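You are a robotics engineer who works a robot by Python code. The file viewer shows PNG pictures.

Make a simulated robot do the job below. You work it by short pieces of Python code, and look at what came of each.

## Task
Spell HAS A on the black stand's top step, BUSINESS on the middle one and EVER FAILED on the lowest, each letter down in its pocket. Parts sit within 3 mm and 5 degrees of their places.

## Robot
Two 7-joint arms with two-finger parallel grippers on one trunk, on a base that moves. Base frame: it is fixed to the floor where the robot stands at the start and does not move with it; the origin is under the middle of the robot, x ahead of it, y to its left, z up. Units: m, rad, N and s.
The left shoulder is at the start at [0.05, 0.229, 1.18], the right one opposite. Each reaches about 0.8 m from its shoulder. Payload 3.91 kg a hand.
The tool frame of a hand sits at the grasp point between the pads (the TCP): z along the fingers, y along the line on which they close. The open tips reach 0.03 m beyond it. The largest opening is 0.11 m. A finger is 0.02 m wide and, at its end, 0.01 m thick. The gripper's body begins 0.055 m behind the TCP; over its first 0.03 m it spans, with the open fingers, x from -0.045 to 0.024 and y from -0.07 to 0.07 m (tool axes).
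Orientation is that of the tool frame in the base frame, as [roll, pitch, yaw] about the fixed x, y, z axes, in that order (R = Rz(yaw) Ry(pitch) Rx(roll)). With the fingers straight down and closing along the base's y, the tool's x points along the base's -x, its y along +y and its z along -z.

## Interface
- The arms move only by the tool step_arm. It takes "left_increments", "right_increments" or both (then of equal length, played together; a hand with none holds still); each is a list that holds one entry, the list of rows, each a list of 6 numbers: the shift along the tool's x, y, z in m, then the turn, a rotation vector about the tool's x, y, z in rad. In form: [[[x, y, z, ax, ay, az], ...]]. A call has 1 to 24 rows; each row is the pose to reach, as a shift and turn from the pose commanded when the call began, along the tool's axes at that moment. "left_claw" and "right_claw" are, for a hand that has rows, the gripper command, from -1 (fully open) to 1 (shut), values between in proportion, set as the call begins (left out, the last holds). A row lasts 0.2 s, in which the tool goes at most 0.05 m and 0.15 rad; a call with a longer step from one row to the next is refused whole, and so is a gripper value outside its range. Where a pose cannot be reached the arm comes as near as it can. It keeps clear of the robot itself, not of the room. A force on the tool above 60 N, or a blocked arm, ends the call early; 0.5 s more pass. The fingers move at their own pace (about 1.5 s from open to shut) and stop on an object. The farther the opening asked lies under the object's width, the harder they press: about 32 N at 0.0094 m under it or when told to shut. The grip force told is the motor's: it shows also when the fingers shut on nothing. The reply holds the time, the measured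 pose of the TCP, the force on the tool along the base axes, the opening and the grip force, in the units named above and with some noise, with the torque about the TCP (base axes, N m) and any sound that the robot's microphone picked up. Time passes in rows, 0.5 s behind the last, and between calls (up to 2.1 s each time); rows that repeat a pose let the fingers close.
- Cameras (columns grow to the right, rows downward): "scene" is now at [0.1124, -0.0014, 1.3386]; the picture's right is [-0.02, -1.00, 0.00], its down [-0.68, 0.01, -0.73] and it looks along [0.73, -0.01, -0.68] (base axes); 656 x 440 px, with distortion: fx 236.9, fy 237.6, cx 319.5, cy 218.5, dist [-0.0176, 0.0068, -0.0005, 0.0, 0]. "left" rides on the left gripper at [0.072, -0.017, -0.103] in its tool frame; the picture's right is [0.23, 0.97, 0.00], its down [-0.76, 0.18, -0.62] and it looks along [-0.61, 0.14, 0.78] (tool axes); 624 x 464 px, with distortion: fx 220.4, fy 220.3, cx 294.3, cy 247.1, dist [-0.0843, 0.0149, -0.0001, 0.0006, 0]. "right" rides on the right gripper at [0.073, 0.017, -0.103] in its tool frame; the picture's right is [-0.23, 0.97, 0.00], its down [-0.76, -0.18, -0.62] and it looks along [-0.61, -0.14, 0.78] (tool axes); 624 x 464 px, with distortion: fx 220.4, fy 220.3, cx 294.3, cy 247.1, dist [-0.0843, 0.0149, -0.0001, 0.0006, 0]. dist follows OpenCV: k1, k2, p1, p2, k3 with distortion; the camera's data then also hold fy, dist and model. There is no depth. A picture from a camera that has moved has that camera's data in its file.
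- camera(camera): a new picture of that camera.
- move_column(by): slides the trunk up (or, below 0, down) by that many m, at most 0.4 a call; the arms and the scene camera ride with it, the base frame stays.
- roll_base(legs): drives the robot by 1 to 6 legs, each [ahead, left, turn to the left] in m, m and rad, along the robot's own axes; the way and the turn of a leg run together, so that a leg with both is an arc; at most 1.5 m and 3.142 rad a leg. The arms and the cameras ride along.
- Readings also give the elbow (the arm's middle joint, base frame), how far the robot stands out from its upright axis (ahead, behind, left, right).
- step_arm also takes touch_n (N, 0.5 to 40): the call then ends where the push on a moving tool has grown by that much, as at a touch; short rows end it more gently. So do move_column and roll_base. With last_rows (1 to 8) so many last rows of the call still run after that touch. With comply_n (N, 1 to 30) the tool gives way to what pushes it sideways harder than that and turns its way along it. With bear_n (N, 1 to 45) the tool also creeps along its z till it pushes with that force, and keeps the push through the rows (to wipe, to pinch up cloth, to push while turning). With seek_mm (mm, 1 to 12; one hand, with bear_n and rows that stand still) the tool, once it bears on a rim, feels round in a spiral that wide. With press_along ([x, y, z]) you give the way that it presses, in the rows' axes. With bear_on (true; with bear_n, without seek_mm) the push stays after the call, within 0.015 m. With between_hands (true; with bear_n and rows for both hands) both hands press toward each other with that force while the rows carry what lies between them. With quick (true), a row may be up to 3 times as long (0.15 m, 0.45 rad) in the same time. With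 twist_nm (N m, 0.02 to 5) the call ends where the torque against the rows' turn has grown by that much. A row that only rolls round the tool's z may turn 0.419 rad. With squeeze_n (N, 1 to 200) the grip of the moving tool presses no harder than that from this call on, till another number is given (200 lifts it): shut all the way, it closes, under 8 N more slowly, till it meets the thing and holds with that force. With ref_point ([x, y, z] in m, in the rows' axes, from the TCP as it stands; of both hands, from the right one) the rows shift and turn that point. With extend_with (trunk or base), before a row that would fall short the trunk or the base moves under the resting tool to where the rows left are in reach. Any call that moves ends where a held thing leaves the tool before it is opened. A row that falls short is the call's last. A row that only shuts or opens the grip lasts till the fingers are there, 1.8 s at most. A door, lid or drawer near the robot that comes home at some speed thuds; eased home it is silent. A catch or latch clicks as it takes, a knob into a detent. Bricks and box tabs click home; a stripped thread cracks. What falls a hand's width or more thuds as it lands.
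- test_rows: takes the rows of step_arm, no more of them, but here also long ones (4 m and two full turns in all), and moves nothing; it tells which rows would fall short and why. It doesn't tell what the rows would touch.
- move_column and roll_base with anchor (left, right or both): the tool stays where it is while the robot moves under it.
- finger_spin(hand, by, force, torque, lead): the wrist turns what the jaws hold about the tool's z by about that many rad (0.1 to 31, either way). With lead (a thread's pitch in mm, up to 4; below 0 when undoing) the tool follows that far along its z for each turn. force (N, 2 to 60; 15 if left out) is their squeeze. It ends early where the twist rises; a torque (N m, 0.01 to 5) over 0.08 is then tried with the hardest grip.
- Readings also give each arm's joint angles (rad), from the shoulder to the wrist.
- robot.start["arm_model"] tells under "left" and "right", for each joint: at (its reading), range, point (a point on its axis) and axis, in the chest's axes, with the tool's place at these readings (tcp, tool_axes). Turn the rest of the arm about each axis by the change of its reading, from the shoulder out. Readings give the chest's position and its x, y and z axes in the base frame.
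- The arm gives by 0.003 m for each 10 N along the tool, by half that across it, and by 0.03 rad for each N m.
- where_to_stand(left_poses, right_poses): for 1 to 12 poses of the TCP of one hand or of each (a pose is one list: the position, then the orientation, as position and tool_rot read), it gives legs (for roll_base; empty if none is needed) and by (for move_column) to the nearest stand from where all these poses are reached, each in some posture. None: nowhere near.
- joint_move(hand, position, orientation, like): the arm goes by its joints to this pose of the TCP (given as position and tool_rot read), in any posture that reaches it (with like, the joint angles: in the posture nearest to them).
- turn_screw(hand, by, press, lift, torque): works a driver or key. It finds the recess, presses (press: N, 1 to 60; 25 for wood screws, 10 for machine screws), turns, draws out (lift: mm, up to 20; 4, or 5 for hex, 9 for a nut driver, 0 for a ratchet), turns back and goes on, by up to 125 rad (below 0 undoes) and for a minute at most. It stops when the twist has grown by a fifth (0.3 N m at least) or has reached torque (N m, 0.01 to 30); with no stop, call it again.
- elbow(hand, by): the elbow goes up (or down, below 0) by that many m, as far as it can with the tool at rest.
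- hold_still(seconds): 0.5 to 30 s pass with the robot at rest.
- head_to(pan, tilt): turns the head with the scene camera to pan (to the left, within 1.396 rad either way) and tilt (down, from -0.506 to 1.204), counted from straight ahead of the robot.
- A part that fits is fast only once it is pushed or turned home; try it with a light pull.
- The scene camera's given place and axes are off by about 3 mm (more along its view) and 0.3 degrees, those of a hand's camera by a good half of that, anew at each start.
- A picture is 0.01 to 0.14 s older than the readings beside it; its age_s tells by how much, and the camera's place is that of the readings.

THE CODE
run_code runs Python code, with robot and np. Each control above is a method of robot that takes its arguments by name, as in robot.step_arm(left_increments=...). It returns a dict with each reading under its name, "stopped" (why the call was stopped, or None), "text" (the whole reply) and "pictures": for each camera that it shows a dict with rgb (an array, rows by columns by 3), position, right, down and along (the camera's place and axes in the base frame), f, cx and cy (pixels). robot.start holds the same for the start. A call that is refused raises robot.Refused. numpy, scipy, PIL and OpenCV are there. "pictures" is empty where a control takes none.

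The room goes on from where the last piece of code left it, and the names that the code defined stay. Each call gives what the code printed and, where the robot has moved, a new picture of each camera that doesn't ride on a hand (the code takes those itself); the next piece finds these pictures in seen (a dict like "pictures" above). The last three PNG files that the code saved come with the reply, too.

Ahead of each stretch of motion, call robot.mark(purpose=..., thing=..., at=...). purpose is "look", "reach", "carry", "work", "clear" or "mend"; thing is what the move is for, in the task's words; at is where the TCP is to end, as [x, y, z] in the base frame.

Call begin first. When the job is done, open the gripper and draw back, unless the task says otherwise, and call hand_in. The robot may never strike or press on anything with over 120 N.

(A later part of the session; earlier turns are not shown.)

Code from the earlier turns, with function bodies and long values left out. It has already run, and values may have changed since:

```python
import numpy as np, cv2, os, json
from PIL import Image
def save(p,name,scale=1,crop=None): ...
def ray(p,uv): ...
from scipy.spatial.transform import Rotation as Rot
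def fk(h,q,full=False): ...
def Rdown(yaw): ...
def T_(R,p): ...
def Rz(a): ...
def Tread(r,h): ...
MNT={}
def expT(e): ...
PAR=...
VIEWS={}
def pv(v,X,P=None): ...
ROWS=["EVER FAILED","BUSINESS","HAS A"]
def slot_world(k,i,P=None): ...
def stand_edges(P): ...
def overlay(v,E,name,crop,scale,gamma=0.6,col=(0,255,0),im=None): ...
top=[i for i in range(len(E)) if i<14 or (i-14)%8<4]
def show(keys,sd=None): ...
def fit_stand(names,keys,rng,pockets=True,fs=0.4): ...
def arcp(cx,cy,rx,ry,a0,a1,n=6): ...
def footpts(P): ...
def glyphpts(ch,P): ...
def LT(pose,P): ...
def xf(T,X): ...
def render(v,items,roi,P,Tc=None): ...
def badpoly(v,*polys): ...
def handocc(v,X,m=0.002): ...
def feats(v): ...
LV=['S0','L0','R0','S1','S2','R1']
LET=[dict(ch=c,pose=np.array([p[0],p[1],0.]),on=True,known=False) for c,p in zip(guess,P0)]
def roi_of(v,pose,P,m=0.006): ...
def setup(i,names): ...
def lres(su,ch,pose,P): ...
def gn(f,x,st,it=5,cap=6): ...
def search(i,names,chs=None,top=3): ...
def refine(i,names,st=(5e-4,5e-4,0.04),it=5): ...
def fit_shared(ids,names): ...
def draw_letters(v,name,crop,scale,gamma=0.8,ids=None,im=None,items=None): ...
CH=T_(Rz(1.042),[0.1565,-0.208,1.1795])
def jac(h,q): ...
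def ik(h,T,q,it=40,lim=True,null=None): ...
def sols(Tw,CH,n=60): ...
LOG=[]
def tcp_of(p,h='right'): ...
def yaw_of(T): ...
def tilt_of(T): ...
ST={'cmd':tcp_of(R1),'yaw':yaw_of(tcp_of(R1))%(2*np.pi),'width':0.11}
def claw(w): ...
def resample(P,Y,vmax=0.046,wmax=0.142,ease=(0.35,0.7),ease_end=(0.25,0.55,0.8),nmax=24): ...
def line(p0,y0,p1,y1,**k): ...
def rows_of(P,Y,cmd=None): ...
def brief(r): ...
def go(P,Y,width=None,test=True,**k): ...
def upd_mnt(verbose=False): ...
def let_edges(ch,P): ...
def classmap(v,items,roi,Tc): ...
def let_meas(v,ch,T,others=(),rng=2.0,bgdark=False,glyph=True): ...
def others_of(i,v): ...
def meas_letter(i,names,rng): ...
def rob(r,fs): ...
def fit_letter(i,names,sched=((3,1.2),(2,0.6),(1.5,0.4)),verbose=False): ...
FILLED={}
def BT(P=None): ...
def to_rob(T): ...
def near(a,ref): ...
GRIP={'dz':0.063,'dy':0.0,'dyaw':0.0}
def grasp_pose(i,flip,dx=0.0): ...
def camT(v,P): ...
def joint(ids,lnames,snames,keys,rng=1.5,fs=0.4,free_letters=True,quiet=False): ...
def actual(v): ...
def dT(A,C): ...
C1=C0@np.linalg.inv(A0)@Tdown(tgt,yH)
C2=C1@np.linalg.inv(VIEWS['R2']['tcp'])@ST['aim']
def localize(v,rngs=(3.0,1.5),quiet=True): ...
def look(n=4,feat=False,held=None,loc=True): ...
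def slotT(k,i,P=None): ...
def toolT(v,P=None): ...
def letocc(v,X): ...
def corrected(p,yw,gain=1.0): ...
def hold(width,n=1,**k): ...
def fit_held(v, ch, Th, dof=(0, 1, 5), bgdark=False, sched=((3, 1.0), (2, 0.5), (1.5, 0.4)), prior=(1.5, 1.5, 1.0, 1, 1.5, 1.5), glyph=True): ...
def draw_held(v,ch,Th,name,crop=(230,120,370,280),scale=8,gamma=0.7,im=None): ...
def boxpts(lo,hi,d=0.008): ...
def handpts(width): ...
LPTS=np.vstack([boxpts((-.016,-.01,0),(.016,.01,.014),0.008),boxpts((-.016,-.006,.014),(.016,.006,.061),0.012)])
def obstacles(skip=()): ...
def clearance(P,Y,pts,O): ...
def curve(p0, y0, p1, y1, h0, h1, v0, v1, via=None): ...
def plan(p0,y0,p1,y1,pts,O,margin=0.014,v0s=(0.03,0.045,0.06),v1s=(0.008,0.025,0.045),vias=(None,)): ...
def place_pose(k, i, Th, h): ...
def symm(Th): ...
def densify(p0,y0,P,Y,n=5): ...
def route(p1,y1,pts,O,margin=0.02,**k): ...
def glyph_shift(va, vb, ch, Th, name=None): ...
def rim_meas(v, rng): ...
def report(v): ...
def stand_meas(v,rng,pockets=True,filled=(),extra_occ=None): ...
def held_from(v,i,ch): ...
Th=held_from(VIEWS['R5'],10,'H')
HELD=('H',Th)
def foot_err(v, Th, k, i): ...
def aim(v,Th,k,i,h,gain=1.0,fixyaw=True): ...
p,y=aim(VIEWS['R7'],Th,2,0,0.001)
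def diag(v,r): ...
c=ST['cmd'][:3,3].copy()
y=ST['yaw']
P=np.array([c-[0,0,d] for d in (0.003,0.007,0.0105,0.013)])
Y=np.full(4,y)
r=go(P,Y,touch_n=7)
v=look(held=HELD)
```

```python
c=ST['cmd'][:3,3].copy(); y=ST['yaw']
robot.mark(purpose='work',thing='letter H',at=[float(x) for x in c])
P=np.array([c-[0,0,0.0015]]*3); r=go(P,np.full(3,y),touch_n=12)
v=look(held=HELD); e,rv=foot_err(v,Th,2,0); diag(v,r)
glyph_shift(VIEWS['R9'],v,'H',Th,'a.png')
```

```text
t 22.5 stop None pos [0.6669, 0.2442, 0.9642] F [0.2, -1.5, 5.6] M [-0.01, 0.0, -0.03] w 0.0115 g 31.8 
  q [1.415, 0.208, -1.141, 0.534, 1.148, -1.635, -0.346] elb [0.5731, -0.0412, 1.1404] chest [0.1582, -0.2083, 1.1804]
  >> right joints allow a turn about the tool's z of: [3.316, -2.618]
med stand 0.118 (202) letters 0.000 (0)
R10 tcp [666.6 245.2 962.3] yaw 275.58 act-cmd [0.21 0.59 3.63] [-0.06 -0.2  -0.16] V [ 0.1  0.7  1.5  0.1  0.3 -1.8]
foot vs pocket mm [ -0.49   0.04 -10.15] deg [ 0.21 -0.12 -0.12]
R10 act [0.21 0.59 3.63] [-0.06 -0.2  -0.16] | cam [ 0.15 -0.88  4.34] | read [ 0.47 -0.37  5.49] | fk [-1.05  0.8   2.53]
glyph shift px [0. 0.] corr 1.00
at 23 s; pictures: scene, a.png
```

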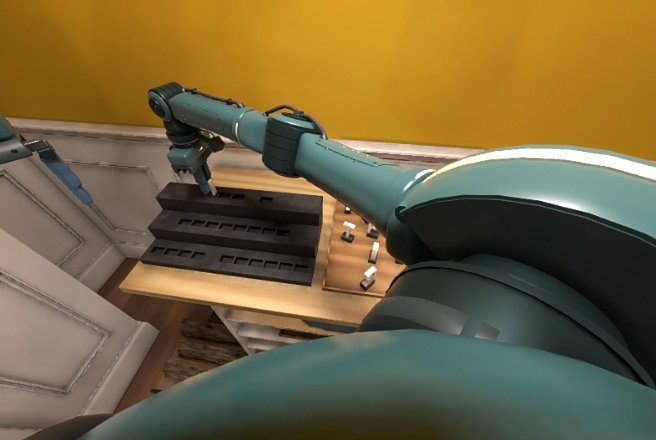

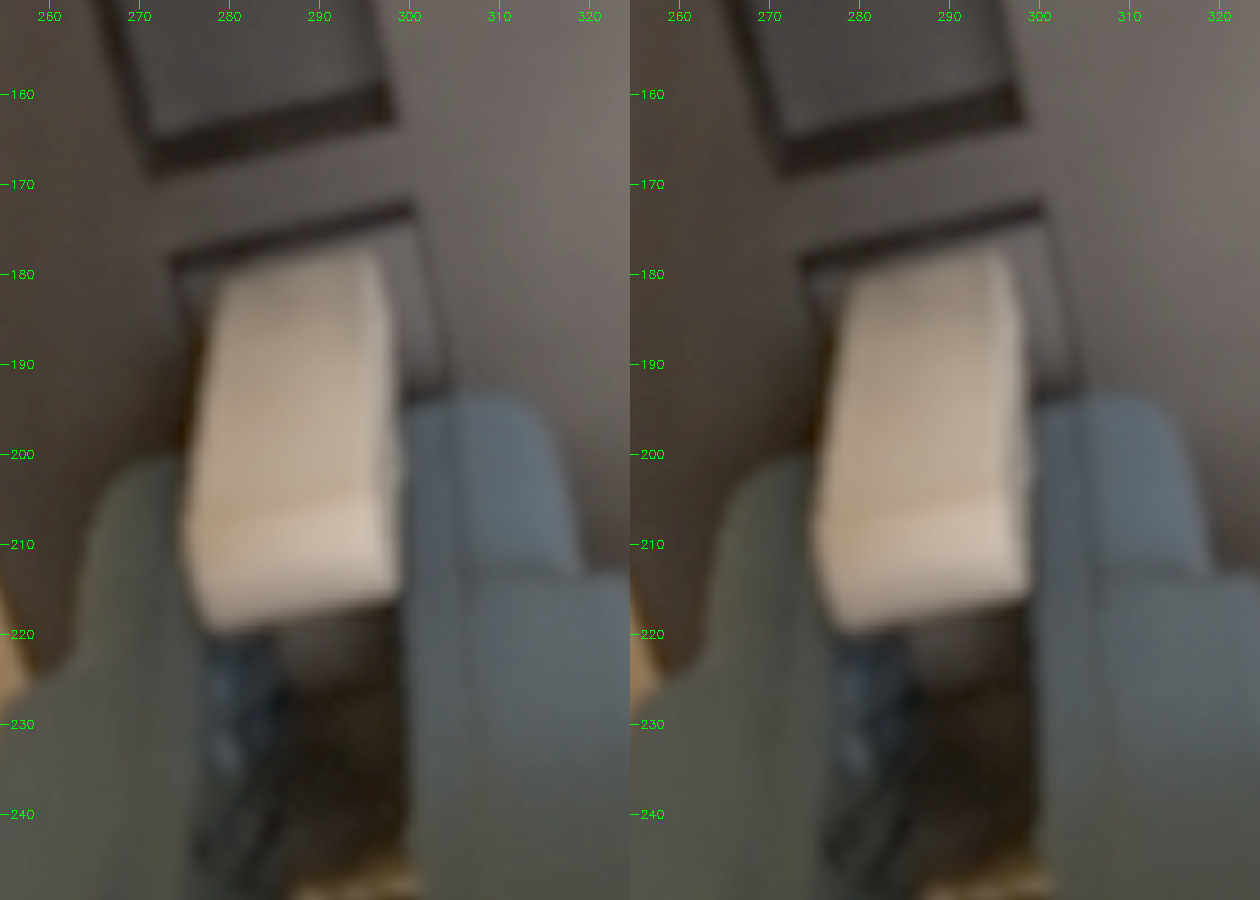

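```python
SEAT=0.0101; OPEN=0.028
def slotT(k,i,P=None):
    P=PAR if P is None else P
    return T_(Rz(P['spose'][2]-np.pi/2),slot_world(k,i,P)-[0,0,SEAT])
def place_pose(k,i,Th,h):
    S=to_rob(slotT(k,i)); yh=np.arctan2(Th[1,0],Th[0,0]); yw=yaw_of(S)+yh
    return S[:3,3]+[0,0,SEAT+h]-Rdown(yw)@Th[:3,3],yw
def foot_err(v,Th,k,i):
    D=np.linalg.inv(slotT(k,i))@toolT(v)@Th
    if D[0,0]<0: D=D@T_(Rz(np.pi),[0,0,0])
    e=D[:3,3]-[0,0,SEAT]; rv=Rot.from_matrix(D[:3,:3]).as_rotvec()
    print('foot vs pocket mm',np.round(e*1000,2),'deg',np.round(np.degrees(rv),2)); return e,rv
def release(i,k,j):
    c=ST['cmd'][:3,3].copy(); up=float(np.clip(ST['act'][2,3]-c[2]-0.0005,0,0.006)); y=ST['yaw']
    robot.mark(purpose='clear',thing='letter '+LET[i]['ch'],at=[float(x) for x in c+[0,0,up]])
    r=go(np.array([c+[0,0,up]]*2),np.full(2,y),width=OPEN,test=False); FILLED[(k,j)]=i
    v=look(); return v
v=release(10,2,0)
Ts=fit_held(v,'H',np.linalg.inv(toolT(v))@slotT(2,0),dof=(0,1,2),bgdark=True,sched=((1.5,.5),(1.5,.4)))
draw_letters(v,'a.png',(230,120,370,280),8,0.6,items=[('','H',slotT(2,0))])
v4=VIEWS['R4']; q=dict(v4['p']); Tm=MNT['right']@expT(PAR['E_right']); q['position']=Tm[:3,3]; q['right'],q['down'],q['along']=Tm[:3,:3].T
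for uv in ((200+697/6-.5,100+553/6-.5),(200+790/6-.5,100+560/6-.5),(200+822/6-.5,100+662/6-.5),(200+865/6-.5,100+662/6-.5),(200+900/6-.5,100+765/6-.5),(200+975/6-.5,100+965/6-.5),(200+385/6-.5,100+622/6-.5),(200+225/6-.5,100+795/6-.5)):
    d=ray(q,uv)[0]; print(np.round((q['position']+d*(0.01-q['position'][0])/d[0])*1000,1))
def face_view(i,names,nbest=3,res=0.0003):
    # the letter's face as a reader in front of it would see it
    T=LT(LET[i]['pose'],PAR); c=[]
    for n in names:
        v=VIEWS[n]
        if 'present' in v and i not in v['present']: continue
        Tc=camT(v,PAR); o=xf(np.linalg.inv(T),Tc[:3,3])-[0,0,0.04]; ctr=xf(T,np.array([[0,0,0.04],[0,0,0.06],[0,0,0.015]])); cc=(ctr-Tc[:3,3])@Tc[:3,:3]; uv=pv(v,ctr); H,W=v['g'].shape
        if (cc[:,2]<0.03).any() or (np.hypot(cc[:,0],cc[:,1])/cc[:,2]).max()>2 or uv.min()<0 or uv[:,0].max()>W or uv[:,1].max()>H or handocc(v,ctr).any(): continue
        if 'bad' in v and v['bad'][int(uv[0,1]),int(uv[0,0])]: continue
        c.append((abs(o[1])/np.linalg.norm(o)**2*np.linalg.norm(cc[0])/cc[0,2]*abs(o[1])/np.linalg.norm(o),n,np.sign(o[1])))
    c.sort(reverse=True); xs=np.arange(-0.021,0.021,res); zs=np.arange(0.068,0.006,-res); xx,zz=np.meshgrid(xs,zs); out=[]
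    for sc,n,sd in c[:nbest]:
        uv=pv(VIEWS[n],xf(T,np.c_[xx.ravel(),np.full(xx.size,sd*0.006),zz.ravel()])).astype(np.float32).reshape(*xx.shape,2)
        im=cv2.remap(VIEWS[n]['p']['rgb'],uv[...,0],uv[...,1],cv2.INTER_CUBIC); im=np.ascontiguousarray(im); cv2.putText(im,'%d%s %s'%(i,LET[i]['ch'],n),(2,12),0,0.45,(0,255,255),1); out.append(im)
    while len(out)<nbest: out.append(np.zeros((*xx.shape,3),np.uint8))
    return np.hstack(out)
ids=[i for i in range(24) if LET[i]['ch'] not in 'PTHIU' and i not in (11,)]; print(len(ids))
ims=[face_view(i,LV) for i in ids]
while len(ims)%3: ims.append(ims[0]*0)
Image.fromarray(np.vstack([np.hstack(ims[a:a+3]) for a in range(0,len(ims),3)])).save('b.png')
```

```text
t 23.2 stop None pos [0.6652, 0.2452, 0.961] F [-0.6, 0.1, 0.4] M [-0.01, 0.02, -0.02] w 0.0277 g 0.0 
  q [1.412, 0.211, -1.141, 0.545, 1.148, -1.637, -0.34] elb [0.5757, -0.0411, 1.1411] chest [0.1584, -0.208, 1.1803]
  >> right joints allow a turn about the tool's z of: [3.316, -2.618]
med stand 0.097 (198) letters 0.000 (0)
R11 tcp [666.1 245.1 961.5] yaw 275.60 act-cmd [-0.31  0.5  -0.29] [-0.1  -0.21 -0.13] V [-0.1  1.2  0.1 -0.3  1.1 -0.4]
held [ 1.23  0.12 61.71] yaw 0.11 d [ 0.5  -0.66  0.3 ] sd [0.48 0.17 0.81] n 4 58 med 0.20
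[10.  18.3 29.3]
[10.  27.7 23. ]
[10.  27.6  1.2]
[10.  31.3 -0.3]
[ 10.   31.1 -17.1]
[ 10.   31.3 -41.1]
[ 10.  -17.3  28.7]
[ 10.  -30.2  -1.2]
17
at 23 s; pictures: scene, a.png, b.png
```

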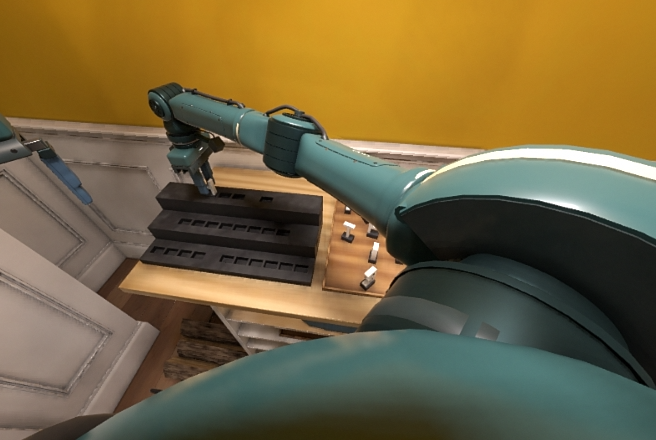

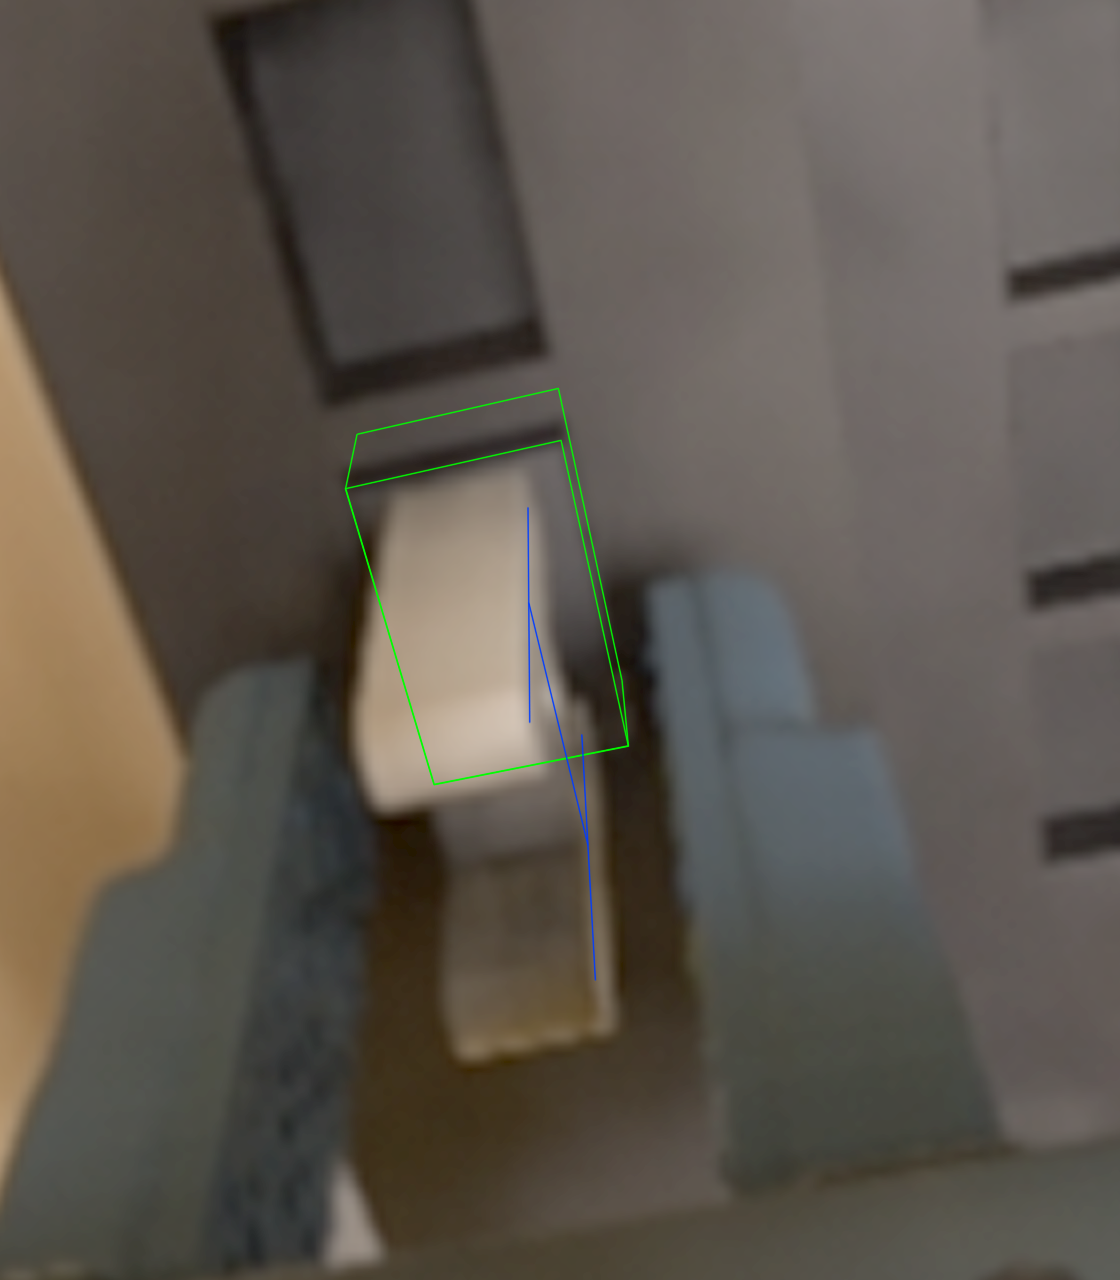

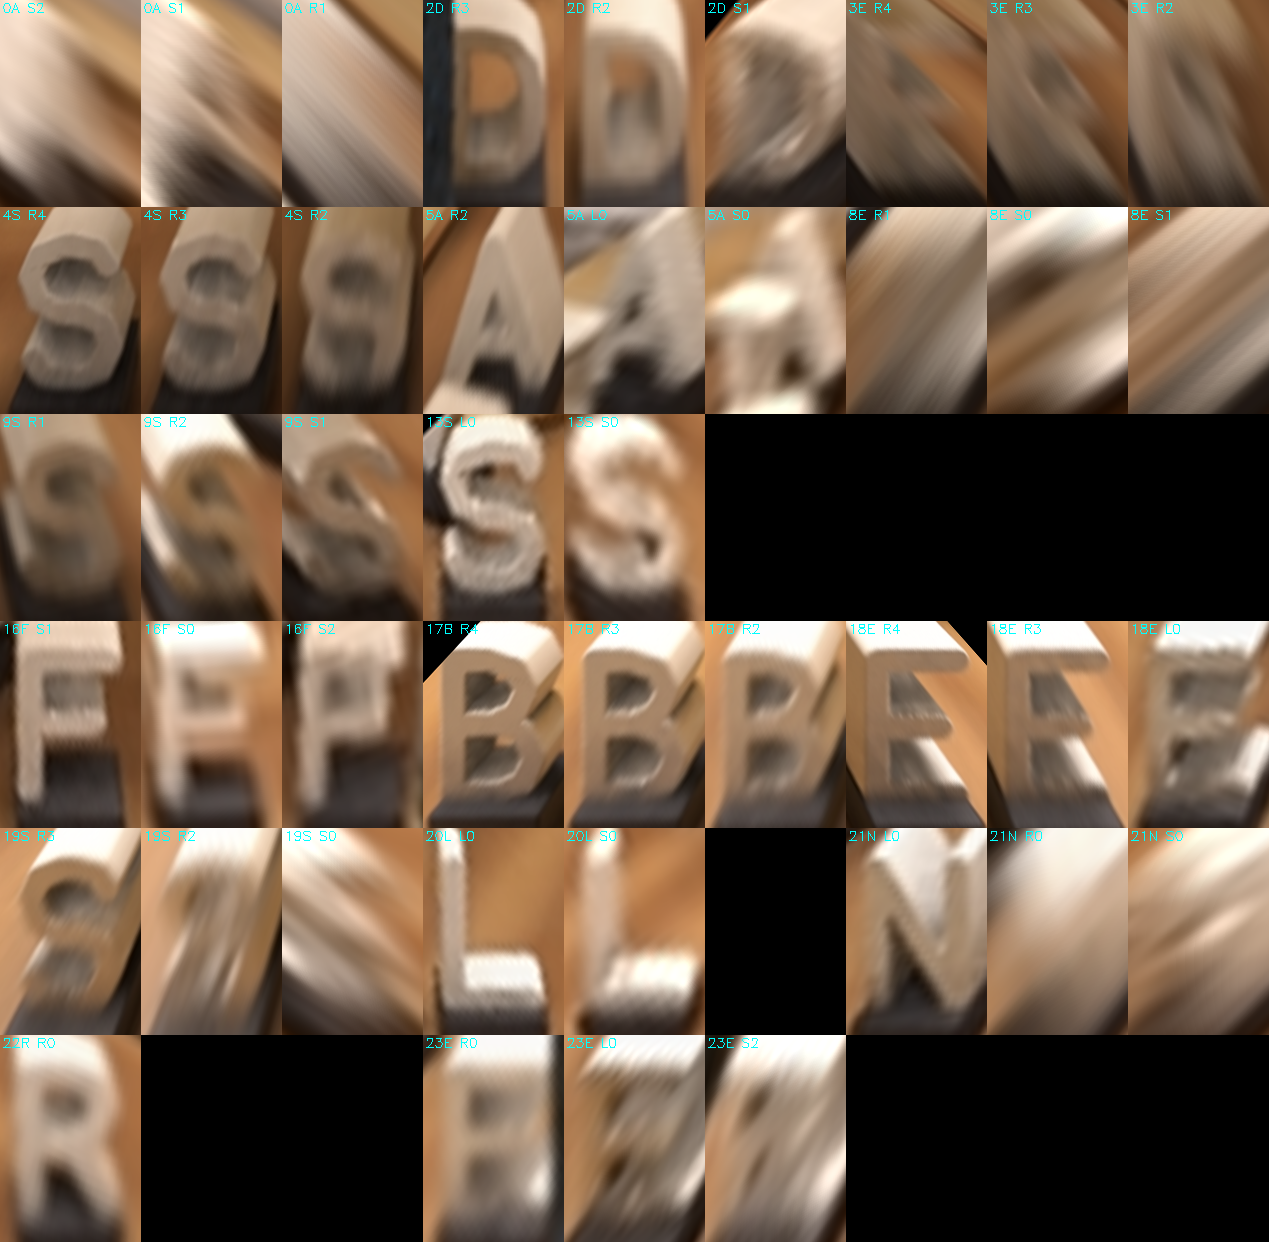

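```python
GRIP['dy']=0.0
SH=lambda: xf(CH,np.array([0.05,-0.229,0]))
def run_rows(P,Y,width=None,**k):
    r=None
    if len(P)>24: raise RuntimeError('too many rows')
    return go(P,Y,width=width,**k)
def route(p1,y1,pts,O,margin=0.02,ease_end=(0.12,0.3,0.55,0.8),**k):
    p0,y0=ST['cmd'][:3,3],ST['yaw']; Pd,Yd=plan(p0,y0,p1,y1,pts,O,margin,**k); ST['dense']=(Pd,Yd)
    P,Y=resample(Pd,Yd,ease_end=ease_end); Q,W=densify(p0,y0,P,Y); D,who=clearance(Q,W,pts,O)
    far=(np.linalg.norm(Q[:,:2]-p0[:2],axis=1)>0.012)&(np.linalg.norm(Q[:,:2]-p1[:2],axis=1)>0.012); j=np.where(far,D,1).argmin(); j2=D.argmin()
    d=np.linalg.norm(Q+[0,0,0.19]-SH(),axis=1)
    print('rows',len(P),'turn %.0f'%np.degrees(y1-y0),'min clear %.1f mm to %s; overall %.1f to %s'%(D[j]*1000,who[j],D[j2]*1000,who[j2]),'reach %.3f..%.3f'%(d.min(),d.max()))
    if D[j]<0.008 or D[j2]<0.003: raise RuntimeError('too close')
    return P,Y
def reach(i,yaw_deg,dx=0.0,hover=0.0,run=True,**k):
    l=LET[i]; g,yw=grasp_pose(i,0,dx); ref=np.radians(yaw_deg); flip=abs((yw-ref+np.pi)%(2*np.pi)-np.pi)>np.pi/2
    g,yw=grasp_pose(i,flip,dx); yw=near(yw,ref); g=g-OFFT; ST['grasp']=(i,flip,dx)
    k.setdefault('v0s',(0.03,0.04)); k.setdefault('v1s',(0.045,0.06) if hover==0 else (0.01,0.02))
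    P,Y=route(g+[0,0,hover],yw,handpts(OPEN),obstacles(),**k)
    if not run: print(robot.test_rows(right_increments=[rows_of(P[-24:],Y[-24:])])['text']); return P,Y
    robot.mark(purpose='reach',thing='letter '+l['ch'],at=[float(x) for x in g])
    r=run_rows(P,Y,width=OPEN); v=look(); LV.append(v['name']); diag(v,r)
    Tl=np.linalg.inv(toolT(v))@LT(l['pose'],PAR); print('letter in tool',np.round(Tl[:3,3]*1000,2)); Tl=fit_held(v,l['ch'],Tl); v['Tl']=Tl
    return v
def grip(i):
    ch=LET[i]['ch']; r=hold(0.0); LET[i]['on']=False
    if not 0.009<r['right_width']<0.014: raise RuntimeError('odd width')
    v=look(); Th=np.linalg.inv(toolT(v))@LT(LET[i]['pose'],PAR)
    if ch in 'AHIUVT': Th=symm(Th)
    # the pads square the letter up and centre it
    Th=T_(Rdown(0).T@Rz(0 if Th[0,0]>0 else np.pi),Th[:3,3]) if False else Th
    Th=fit_held(v,ch,Th); v['Th']=Th; ST['held']=(i,ch,Th,v); draw_held(v,ch,Th,'held.png',scale=6)
    return Th
OFFT=np.array([0.0003,-0.0003,0.0004])
v=reach(11,202)
draw_letters(v,'a.png',(0,0,624,300),2.5,0.8)
```

```text
plan (0.03, 0.04, 0.045, 0.012, None) len 0.625 ends [7.5 7.6] zmax 1.017
rows 17 turn -73 min clear 15.5 mm to 10; overall 7.4 to 11 reach 0.363..0.599
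t 26.9 stop None pos [0.7406, -0.2712, 0.8676] F [-0.8, -0.3, -0.2] M [0.0, 0.0, 0.0] w 0.0277 g 0.1 
  q [0.73, 1.888, -1.377, 1.929, 1.595, -0.911, 0.71] elb [0.6197, -0.4736, 1.2405] chest [0.1585, -0.2079, 1.1803]
  >> right joints allow a turn about the tool's z of: [2.269, -3.665]
med stand 0.905 (2) letters 0.216 (1095)
R12 tcp [ 741.2 -271.5  868. ] yaw 202.25 act-cmd [ 0.39  0.18 -0.85] [-0.12 -0.08 -0.07] V [-0.4  0.6  1.1 -1.3 -2.4 -1.5]
R12 act [ 0.39  0.18 -0.85] [-0.12 -0.08 -0.07] | cam [-1.01  0.66 -0.48] | read [-0.18  0.46 -1.25] | fk [-0.99  0.2  -1.8 ]
letter in tool [ 0.29 -0.26 61.75]
held [ 0.15 -0.35 61.75] yaw -0.42 d [ 0.14 -0.09  0.35] sd [0.1  0.11 0.55] n 36 44 med 0.10
at 27 s; pictures: scene, a.png
```

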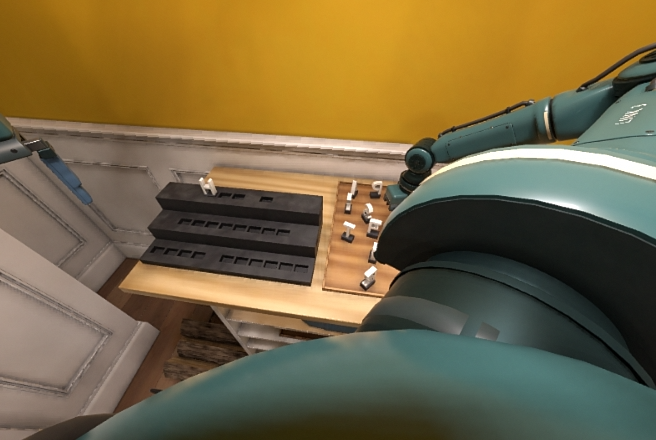

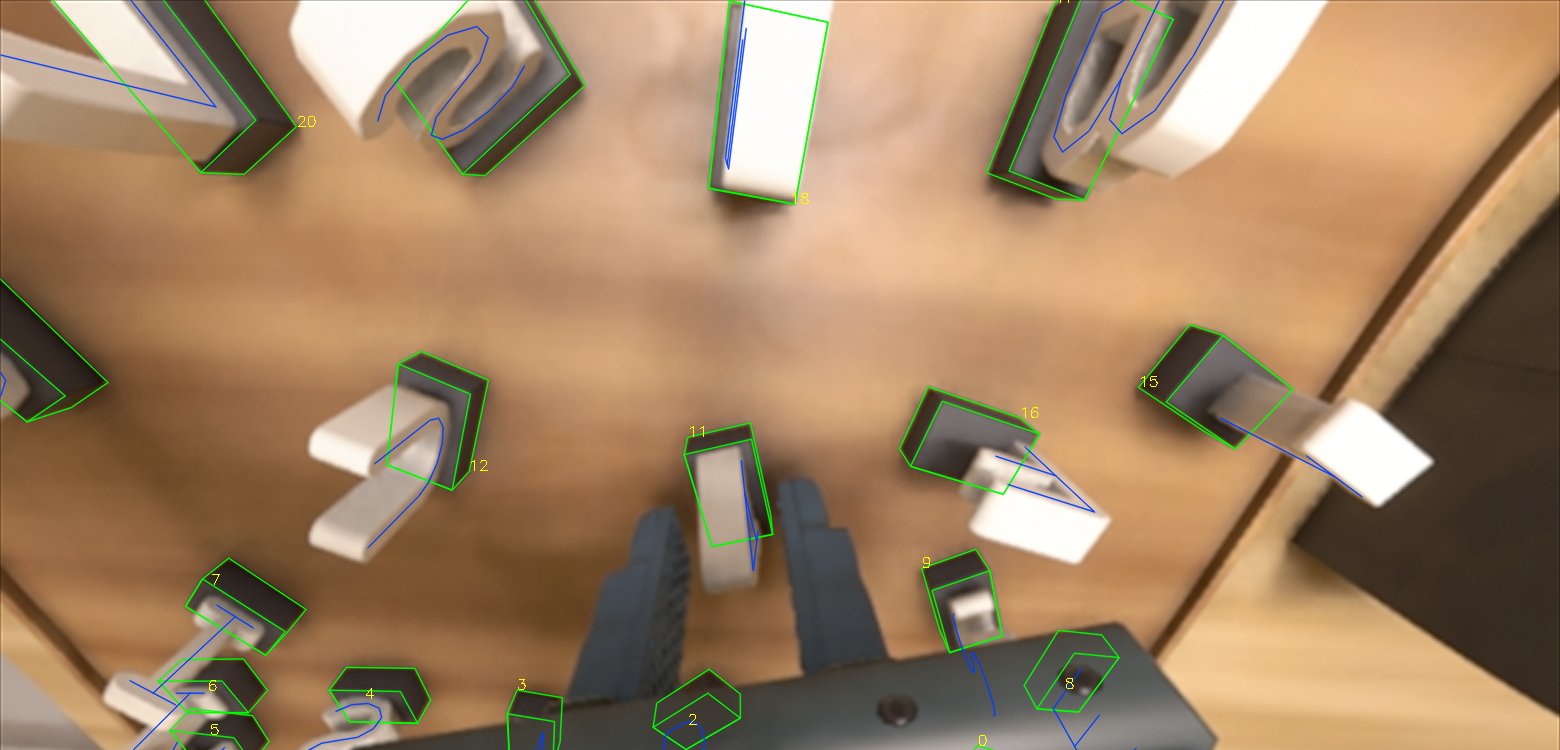

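```python
OFFS=np.array([0.0003,0.0003,0.0])
def carry(k,j,h=0.004,yaw_deg=275.5,run=True,**kw):
    i,ch,Th,vg=ST['held']; p1,y1=place_pose(k,j,Th,h); y1=near(y1,np.radians(yaw_deg)); p1=p1-OFFS
    assert ROWS[k][j]==ch
    kw.setdefault('v0s',(0.03,0.045,0.06)); kw.setdefault('v1s',(0.015,0.03,0.05))
    P,Y=route(p1,y1,np.vstack([handpts(0.012),xf(Th,LPTS)]),obstacles(),ease_end=(0.06,0.2,0.45,0.75),**kw)
    if not run: return P,Y
    robot.mark(purpose='carry',thing='letter '+ch,at=[float(x) for x in p1-[0,0,h+SEAT]])
    r=run_rows(P,Y); return hover_look(k,j)
def hover_look(k,j):
    i,ch,Th,vg=ST['held']; v=look(held=(ch,Th)); diag(v,ST['r']); s=glyph_shift(vg,v,ch,Th); v['e']=foot_err(v,Th,k,j); v['gs']=s; ST['v']=v
    return v
def draw_hover(v,name):
    i,ch,Th,vg=ST['held']; im=overlay(v,stand_edges(PAR)[top],None,(230,90,400,250),6,0.5,(255,255,0)); draw_letters(v,name,(230,90,400,250),6,items=[('',ch,toolT(v)@Th)],im=im)
Th=grip(11)
v=carry(2,1); draw_hover(v,'a.png')
```

```text
t 27.6 stop None pos [0.7408, -0.2705, 0.8675] F [-1.1, 0.0, 0.1] M [-0.01, 0.01, -0.01] w 0.0114 g 32.1 
  q [0.73, 1.887, -1.375, 1.93, 1.593, -0.913, 0.714] elb [0.616, -0.4739, 1.2397] chest [0.1585, -0.2078, 1.1803]
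  >> right joints allow a turn about the tool's z of: [2.269, -3.665]
med stand 1.049 (2) letters 0.237 (992)
R13 tcp [ 740.9 -270.5  867.9] yaw 202.24 act-cmd [ 0.16  1.18 -0.94] [-0.15 -0.06 -0.08] V [-0.2 -0.2  0.  -0.9 -1.8 -0.6]
held [ 0.18  0.32 61.66] yaw -0.22 d [-0.25 -1.56  0.14] sd [0.1  0.16 0.72] n 34 8 med 0.11
plan (0.03, 0.095, 0.015, 0.012, None) len 0.577 ends [33.6  4. ] zmax 1.002
rows 17 turn 73 min clear 21.0 mm to 10; overall 4.4 to step2 reach 0.360..0.567
t 31.5 stop None pos [0.6692, 0.204, 0.9767] F [-0.2, 0.1, 0.2] M [-0.02, 0.0, -0.01] w 0.0114 g 31.9 
  q [1.353, 0.417, -1.108, 0.916, 1.185, -1.735, -0.197] elb [0.6187, -0.0893, 1.1241] chest [0.1571, -0.2093, 1.1784]
  >> right joints allow a turn about the tool's z of: [3.316, -2.793]
med stand 0.109 (192) letters 0.000 (0)
R14 tcp [669.8 204.4 977.3] yaw 275.08 act-cmd [-0.89 -1.    1.97] [ 0.08  0.07 -0.2 ] V [ 0.   0.7  0.  -1.5  0.3 -0.5]
R14 act [-0.89 -1.    1.97] [ 0.08  0.07 -0.2 ] | cam [-0.95 -1.7   1.47] | read [-1.49 -1.38  1.4 ] | fk [-2.84 -0.54  1.7 ]
glyph shift px [ 0.11 -0.  ] corr 0.98
foot vs pocket mm [ 1.09 -1.38  5.97] deg [-0.23  0.08 -0.2 ]
at 31 s; pictures: scene, held.png, a.png
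```

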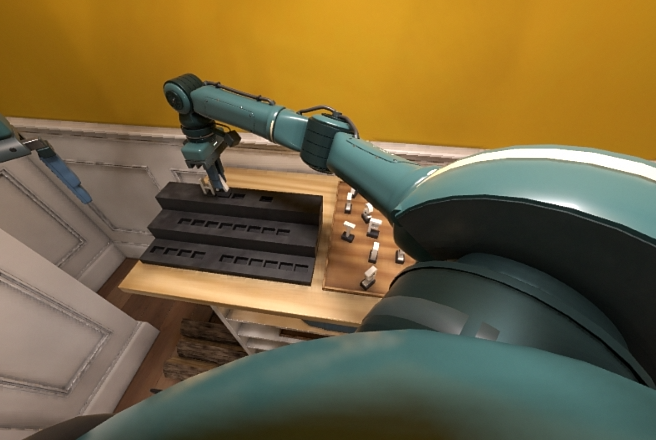

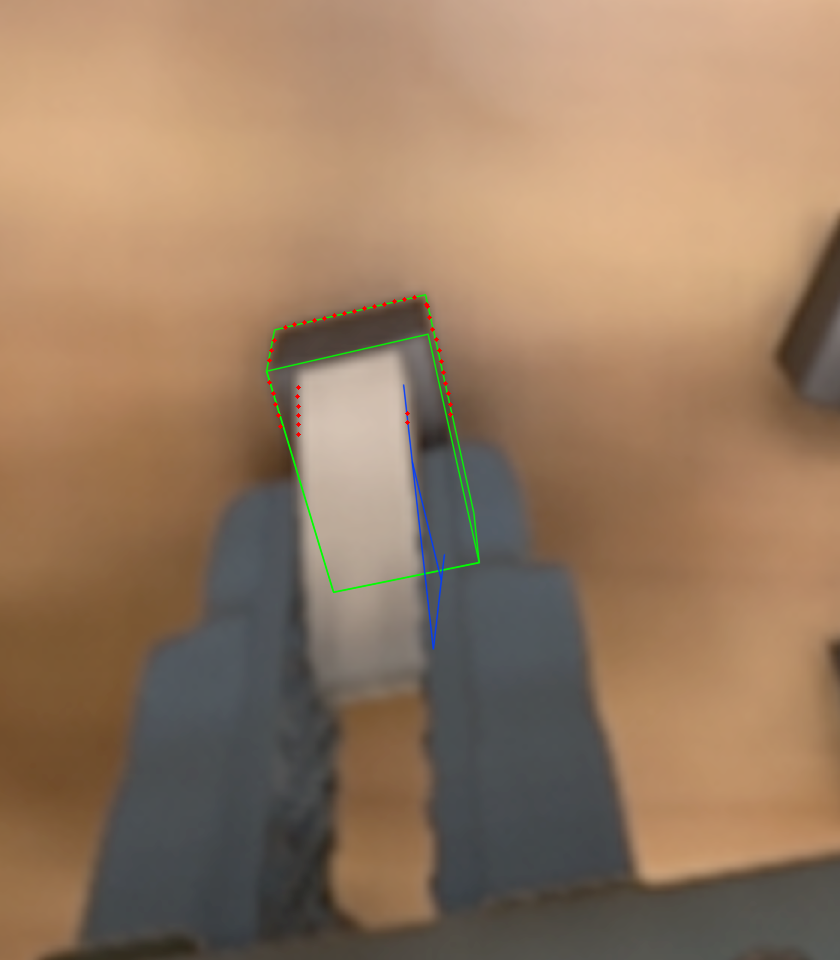

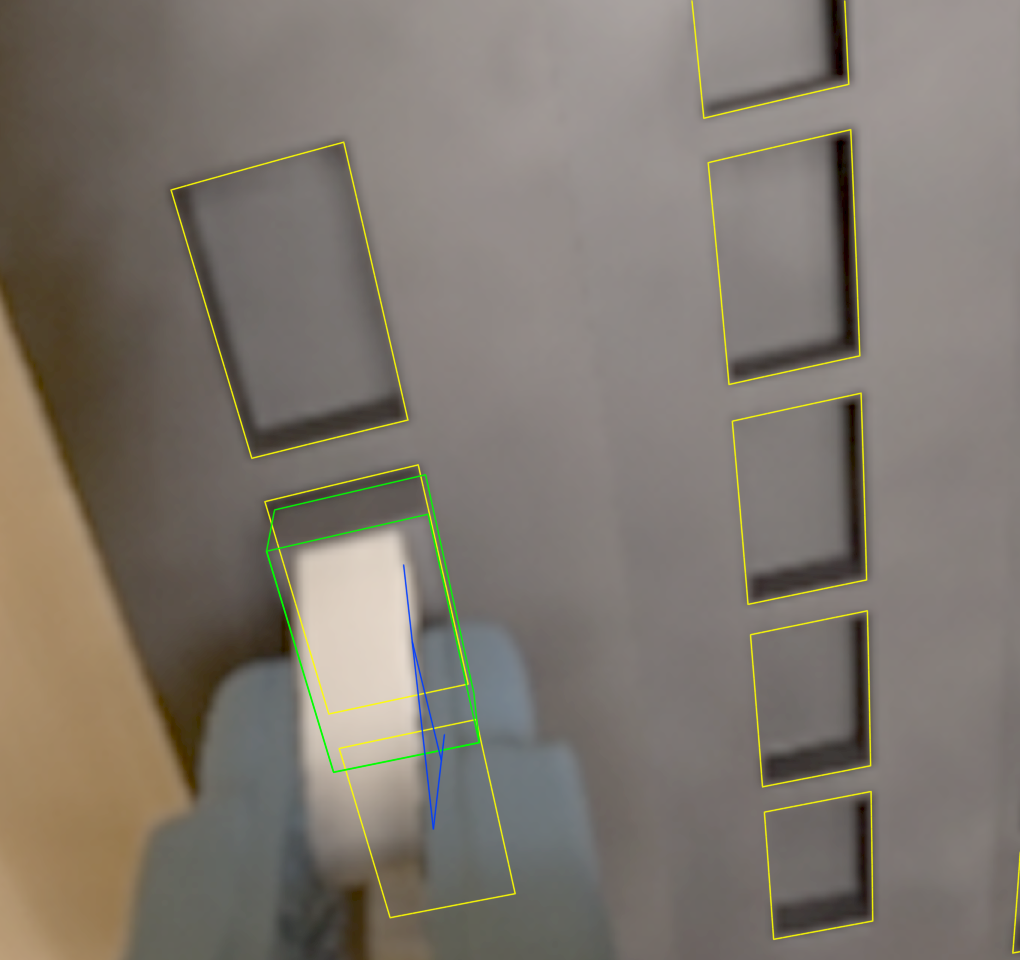

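```python
DATA=[]
def step_in(k,j,h,gain=1.0,zgain=None):
    i,ch,Th,vg=ST['held']; v=ST['v']; e,rv=v['e']; S=to_rob(slotT(k,j))[:3,:3]; c=ST['cmd'][:3,3]
    ez=ST['act'][2,3]-c[2]; zg=gain if zgain is None else zgain
    d=np.array([-gain*e[0],-gain*e[1],h-e[2]+(1-zg)*max(ez,0)]); p=c+S@d; y=ST['yaw']-(rv[2]*0.7 if abs(rv[2])>0.006 else 0)
    P=np.array([[p[0],p[1],c[2]+0.6*d[2]],p]) if abs(d[2])>0.002 else np.array([p])
    r=go(P,np.full(len(P),y),touch_n=4,test=False)
    if r['stopped']: raise RuntimeError('touched')
    v2=hover_look(k,j); DATA.append((e,d,v2['e'][0])); return v2
def insert(k,j,gain=0.8,press=0.0018):
    i,ch,Th,vg=ST['held']; v=ST['v']; e,rv=v['e']; S=to_rob(slotT(k,j))[:3,:3]; c=ST['cmd'][:3,3].copy()
    lat=S@np.array([-gain*e[0],-gain*e[1],0]); ez=ST['act'][2,3]-c[2]; h=e[2]-0.5*max(ez,0)
    zs=[min(h,0.0008)-h] if h>0.0015 else []
    zs+=[-h-d for d in (0.0015,0.0055,0.0095,SEAT+press)]
    P=np.array([c+lat+[0,0,z] for z in zs]); r=go(P,np.full(len(P),ST['yaw']),touch_n=7,test=False)
    v2=hover_look(k,j); ok=v2['e'][0][2]<-0.009 and not r['stopped']
    print('IN' if ok else 'NOT IN'); return ok
v=step_in(2,1,0.0015,0.6)
```

```text
t 32.3 stop None pos [0.6705, 0.2047, 0.9717] F [-0.4, 0.6, -0.2] M [0.02, 0.0, -0.04] w 0.0113 g 32.2 
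  q [1.347, 0.415, -1.108, 0.906, 1.182, -1.724, -0.204] elb [0.6181, -0.0909, 1.1234] chest [0.1571, -0.2093, 1.1784]
  >> right joints allow a turn about the tool's z of: [3.316, -2.793]
med stand 0.103 (201) letters 0.000 (0)
R15 tcp [671.3 204.9 972.5] yaw 275.09 act-cmd [-0.11 -1.16  0.86] [ 0.07  0.13 -0.19] V [-0.6 -0.3 -0.8  0.4 -0.2 -0.9]
R15 act [-0.11 -1.16  0.86] [ 0.07  0.13 -0.19] | cam [-0.67 -0.35  0.46] | read [-0.95 -1.41  0.09] | fk [-2.06 -0.71  0.83]
glyph shift px [0.08 0.02] corr 0.99
foot vs pocket mm [0.68 0.15 1.18] deg [-0.28  0.08 -0.19]
at 32 s; pictures: scene
```

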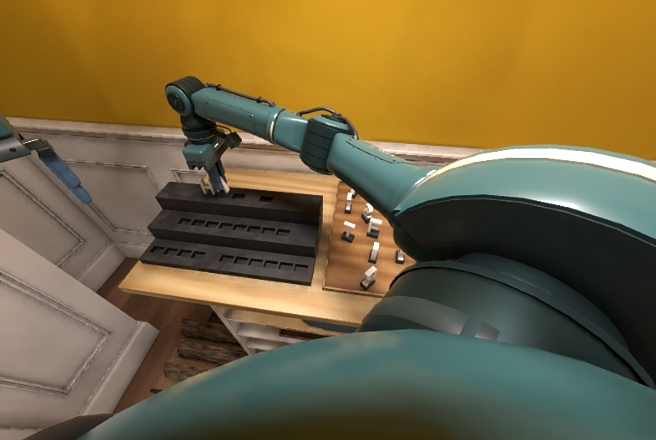

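```python
def insert(k,j,gain=0.9,press=0.0018):
    i,ch,Th,vg=ST['held']; v=ST['v']; e,rv=v['e']; S=to_rob(slotT(k,j))[:3,:3]; c=ST['cmd'][:3,3].copy()
    lat=S@np.array([-gain*e[0],-gain*e[1],0]); ez=ST['act'][2,3]-c[2]; h=e[2]-0.3*max(ez,0)
    zs=[min(h,0.0008)-h] if (h>0.0015 or np.linalg.norm(lat)>0.00025) else []
    zs+=[-h-d for d in (0.0015,0.0055,0.0095,SEAT+press)]
    P=np.array([c+lat+[0,0,z] for z in zs]); r=go(P,np.full(len(P),ST['yaw']),touch_n=7,test=False)
    v2=hover_look(k,j); ok=v2['e'][0][2]<-0.009 and not r['stopped']
    print('IN' if ok else 'NOT IN'); return ok
ok=insert(2,1)
```

```text
t 33.6 stop None pos [0.6702, 0.2073, 0.9605] F [-0.7, -1.6, 2.2] M [-0.03, -0.03, 0.01] w 0.0113 g 32.7 
  q [1.33, 0.408, -1.112, 0.895, 1.173, -1.703, -0.209] elb [0.6181, -0.0863, 1.1193] chest [0.157, -0.2094, 1.1785]
  >> right joints allow a turn about the tool's z of: [3.316, -2.793]
med stand 0.114 (206) letters 0.000 (0)
R16 tcp [670.9 206.1 960.9] yaw 275.07 act-cmd [-0.37 -0.56  2.08] [ 0.06  0.18 -0.21] V [ 0.2  0.2 -0.3 -0.1  0.6 -1.5]
R16 act [-0.37 -0.56  2.08] [ 0.06  0.18 -0.21] | cam [-0.07 -0.63  1.73] | read [-1.06  0.6   1.71] | fk [-2.43 -0.11  1.83]
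glyph shift px [0.08 0.11] corr 0.99
foot vs pocket mm [ -0.55  -0.24 -10.42] deg [-0.34  0.07 -0.21]
IN
at 34 s; pictures: scene
```

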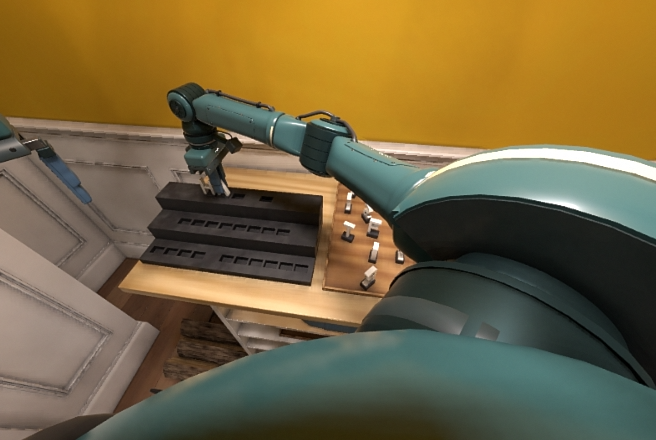

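```python
def split_rows(P,Y,ease_end):
    if len(P)<=24: return [(P,Y)]
    Pd,Yd=ST['dense']; n=len(Pd)-30      # where the last straight descent begins
    while True:
        a=resample(Pd[:n+1],Yd[:n+1],ease=(0.45,0.85),ease_end=(0.35,0.75),wmax=0.147)
        if len(a[0])<=24: break
        n-=1
    return [a,resample(Pd[n:],Yd[n:],ease=(0.4,0.8),ease_end=ease_end)]
def run_rows(P,Y,width=None,ease_end=(0.08,0.25,0.5,0.8),**k):
    parts=split_rows(P,Y,ease_end)
    if len(parts)>1:
        print('split',[len(a) for a,b in parts],parts[0][0][-1],np.degrees(parts[0][1][-1]))
        idx=np.unique(np.linspace(0,len(P)-1,24).round().astype(int)); t=robot.test_rows(right_increments=[rows_of(P[idx],Y[idx])])['text']
        if 'every row is in reach' not in t: raise RuntimeError(t)
    for n,(a,b) in enumerate(parts):
        r=go(a,b,width=width,**k)
        if r['stopped']: raise RuntimeError(r['text'])
        if n<len(parts)-1: ST['mid']=look(held=ST['held'][1:3] if ST['width']<0.02 else None); LV.append(ST['mid']['name'])
    return r
v=release(11,2,1)
P,Y=reach(4,99,run=False) if False else (None,None)
v=reach(4,99)
save(ST['mid']['p'],'r.png',2); draw_letters(v,'a.png',(0,0,624,300),2.5,0.8)
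```

```text
t 34.4 stop None pos [0.6694, 0.2059, 0.9595] F [-0.7, 0.5, 0.4] M [0.02, -0.01, -0.01] w 0.0285 g 0.0 
  q [1.328, 0.408, -1.112, 0.897, 1.173, -1.703, -0.208] elb [0.6181, -0.0863, 1.1193] chest [0.1571, -0.2092, 1.1784]
  >> right joints allow a turn about the tool's z of: [3.316, -2.793]
med stand 0.129 (204) letters 0.000 (0)
R17 tcp [670.6 206.  960.4] yaw 275.07 act-cmd [-0.66 -0.66  0.01] [ 0.07  0.07 -0.21] V [ 0.  -0.3 -0.   0.5 -0.3 -1.3]
plan (0.03, 0.04, 0.045, 0.012, None) len 0.745 ends [7.3 7.8] zmax 1.017
rows 27 turn -176 min clear 15.3 mm to 11; overall 6.4 to 11 reach 0.423..0.568
split [24, 4] [ 0.8603 -0.4078  0.9138] 98.93406937081164
t 39.8 stop None pos [0.8598, -0.4088, 0.9135] F [-0.1, 0.7, 0.0] M [-0.02, 0.01, 0.01] w 0.0285 g 0.0 
  q [0.836, 1.923, -1.471, 1.346, 1.979, -1.065, 1.782] elb [0.6056, -0.4862, 1.2412] chest [0.1573, -0.2077, 1.1813]
  >> right joints allow a turn about the tool's z of: [1.222, -4.712]
med stand 0.000 (0) letters 0.206 (478)
R18 tcp [ 860.6 -407.   913.1] yaw 99.01 act-cmd [ 0.3   0.86 -0.71] [-0.16  0.11  0.08] V [ 1.6  0.2 -0.2 -0.3 -1.4 -1.7]
t 41.0 stop None pos [0.8617, -0.4085, 0.8686] F [0.5, 0.4, 0.3] M [0.02, -0.02, -0.01] w 0.0285 g 0.0 
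  q [0.827, 1.843, -1.573, 1.292, 2.018, -0.956, 1.758] elb [0.6211, -0.4772, 1.2251] chest [0.1573, -0.2077, 1.1813]
  >> right joints allow a turn about the tool's z of: [1.222, -4.712]
med stand 0.000 (0) letters 0.209 (467)
R19 tcp [ 861.  -406.6  868.5] yaw 99.06 act-cmd [ 0.68  1.19 -0.32] [-0.23  0.2   0.13] V [ 0.6  0.   0.  -0.5 -1.1 -2.1]
R19 act [ 0.68  1.19 -0.32] [-0.23  0.2   0.13] | cam [ 0.25  1.32 -0.39] | read [ 1.4  -0.68 -0.25] | fk [-1.27  0.42 -2.45]
letter in tool [-1.2  -0.36 62.28]
held [-1.32 -0.58 62.29] yaw 0.49 d [-0.12  0.21 -0.36] sd [0.1  0.1  0.43] n 39 34 med 0.19
at 41 s; pictures: scene, r.png, a.png
```

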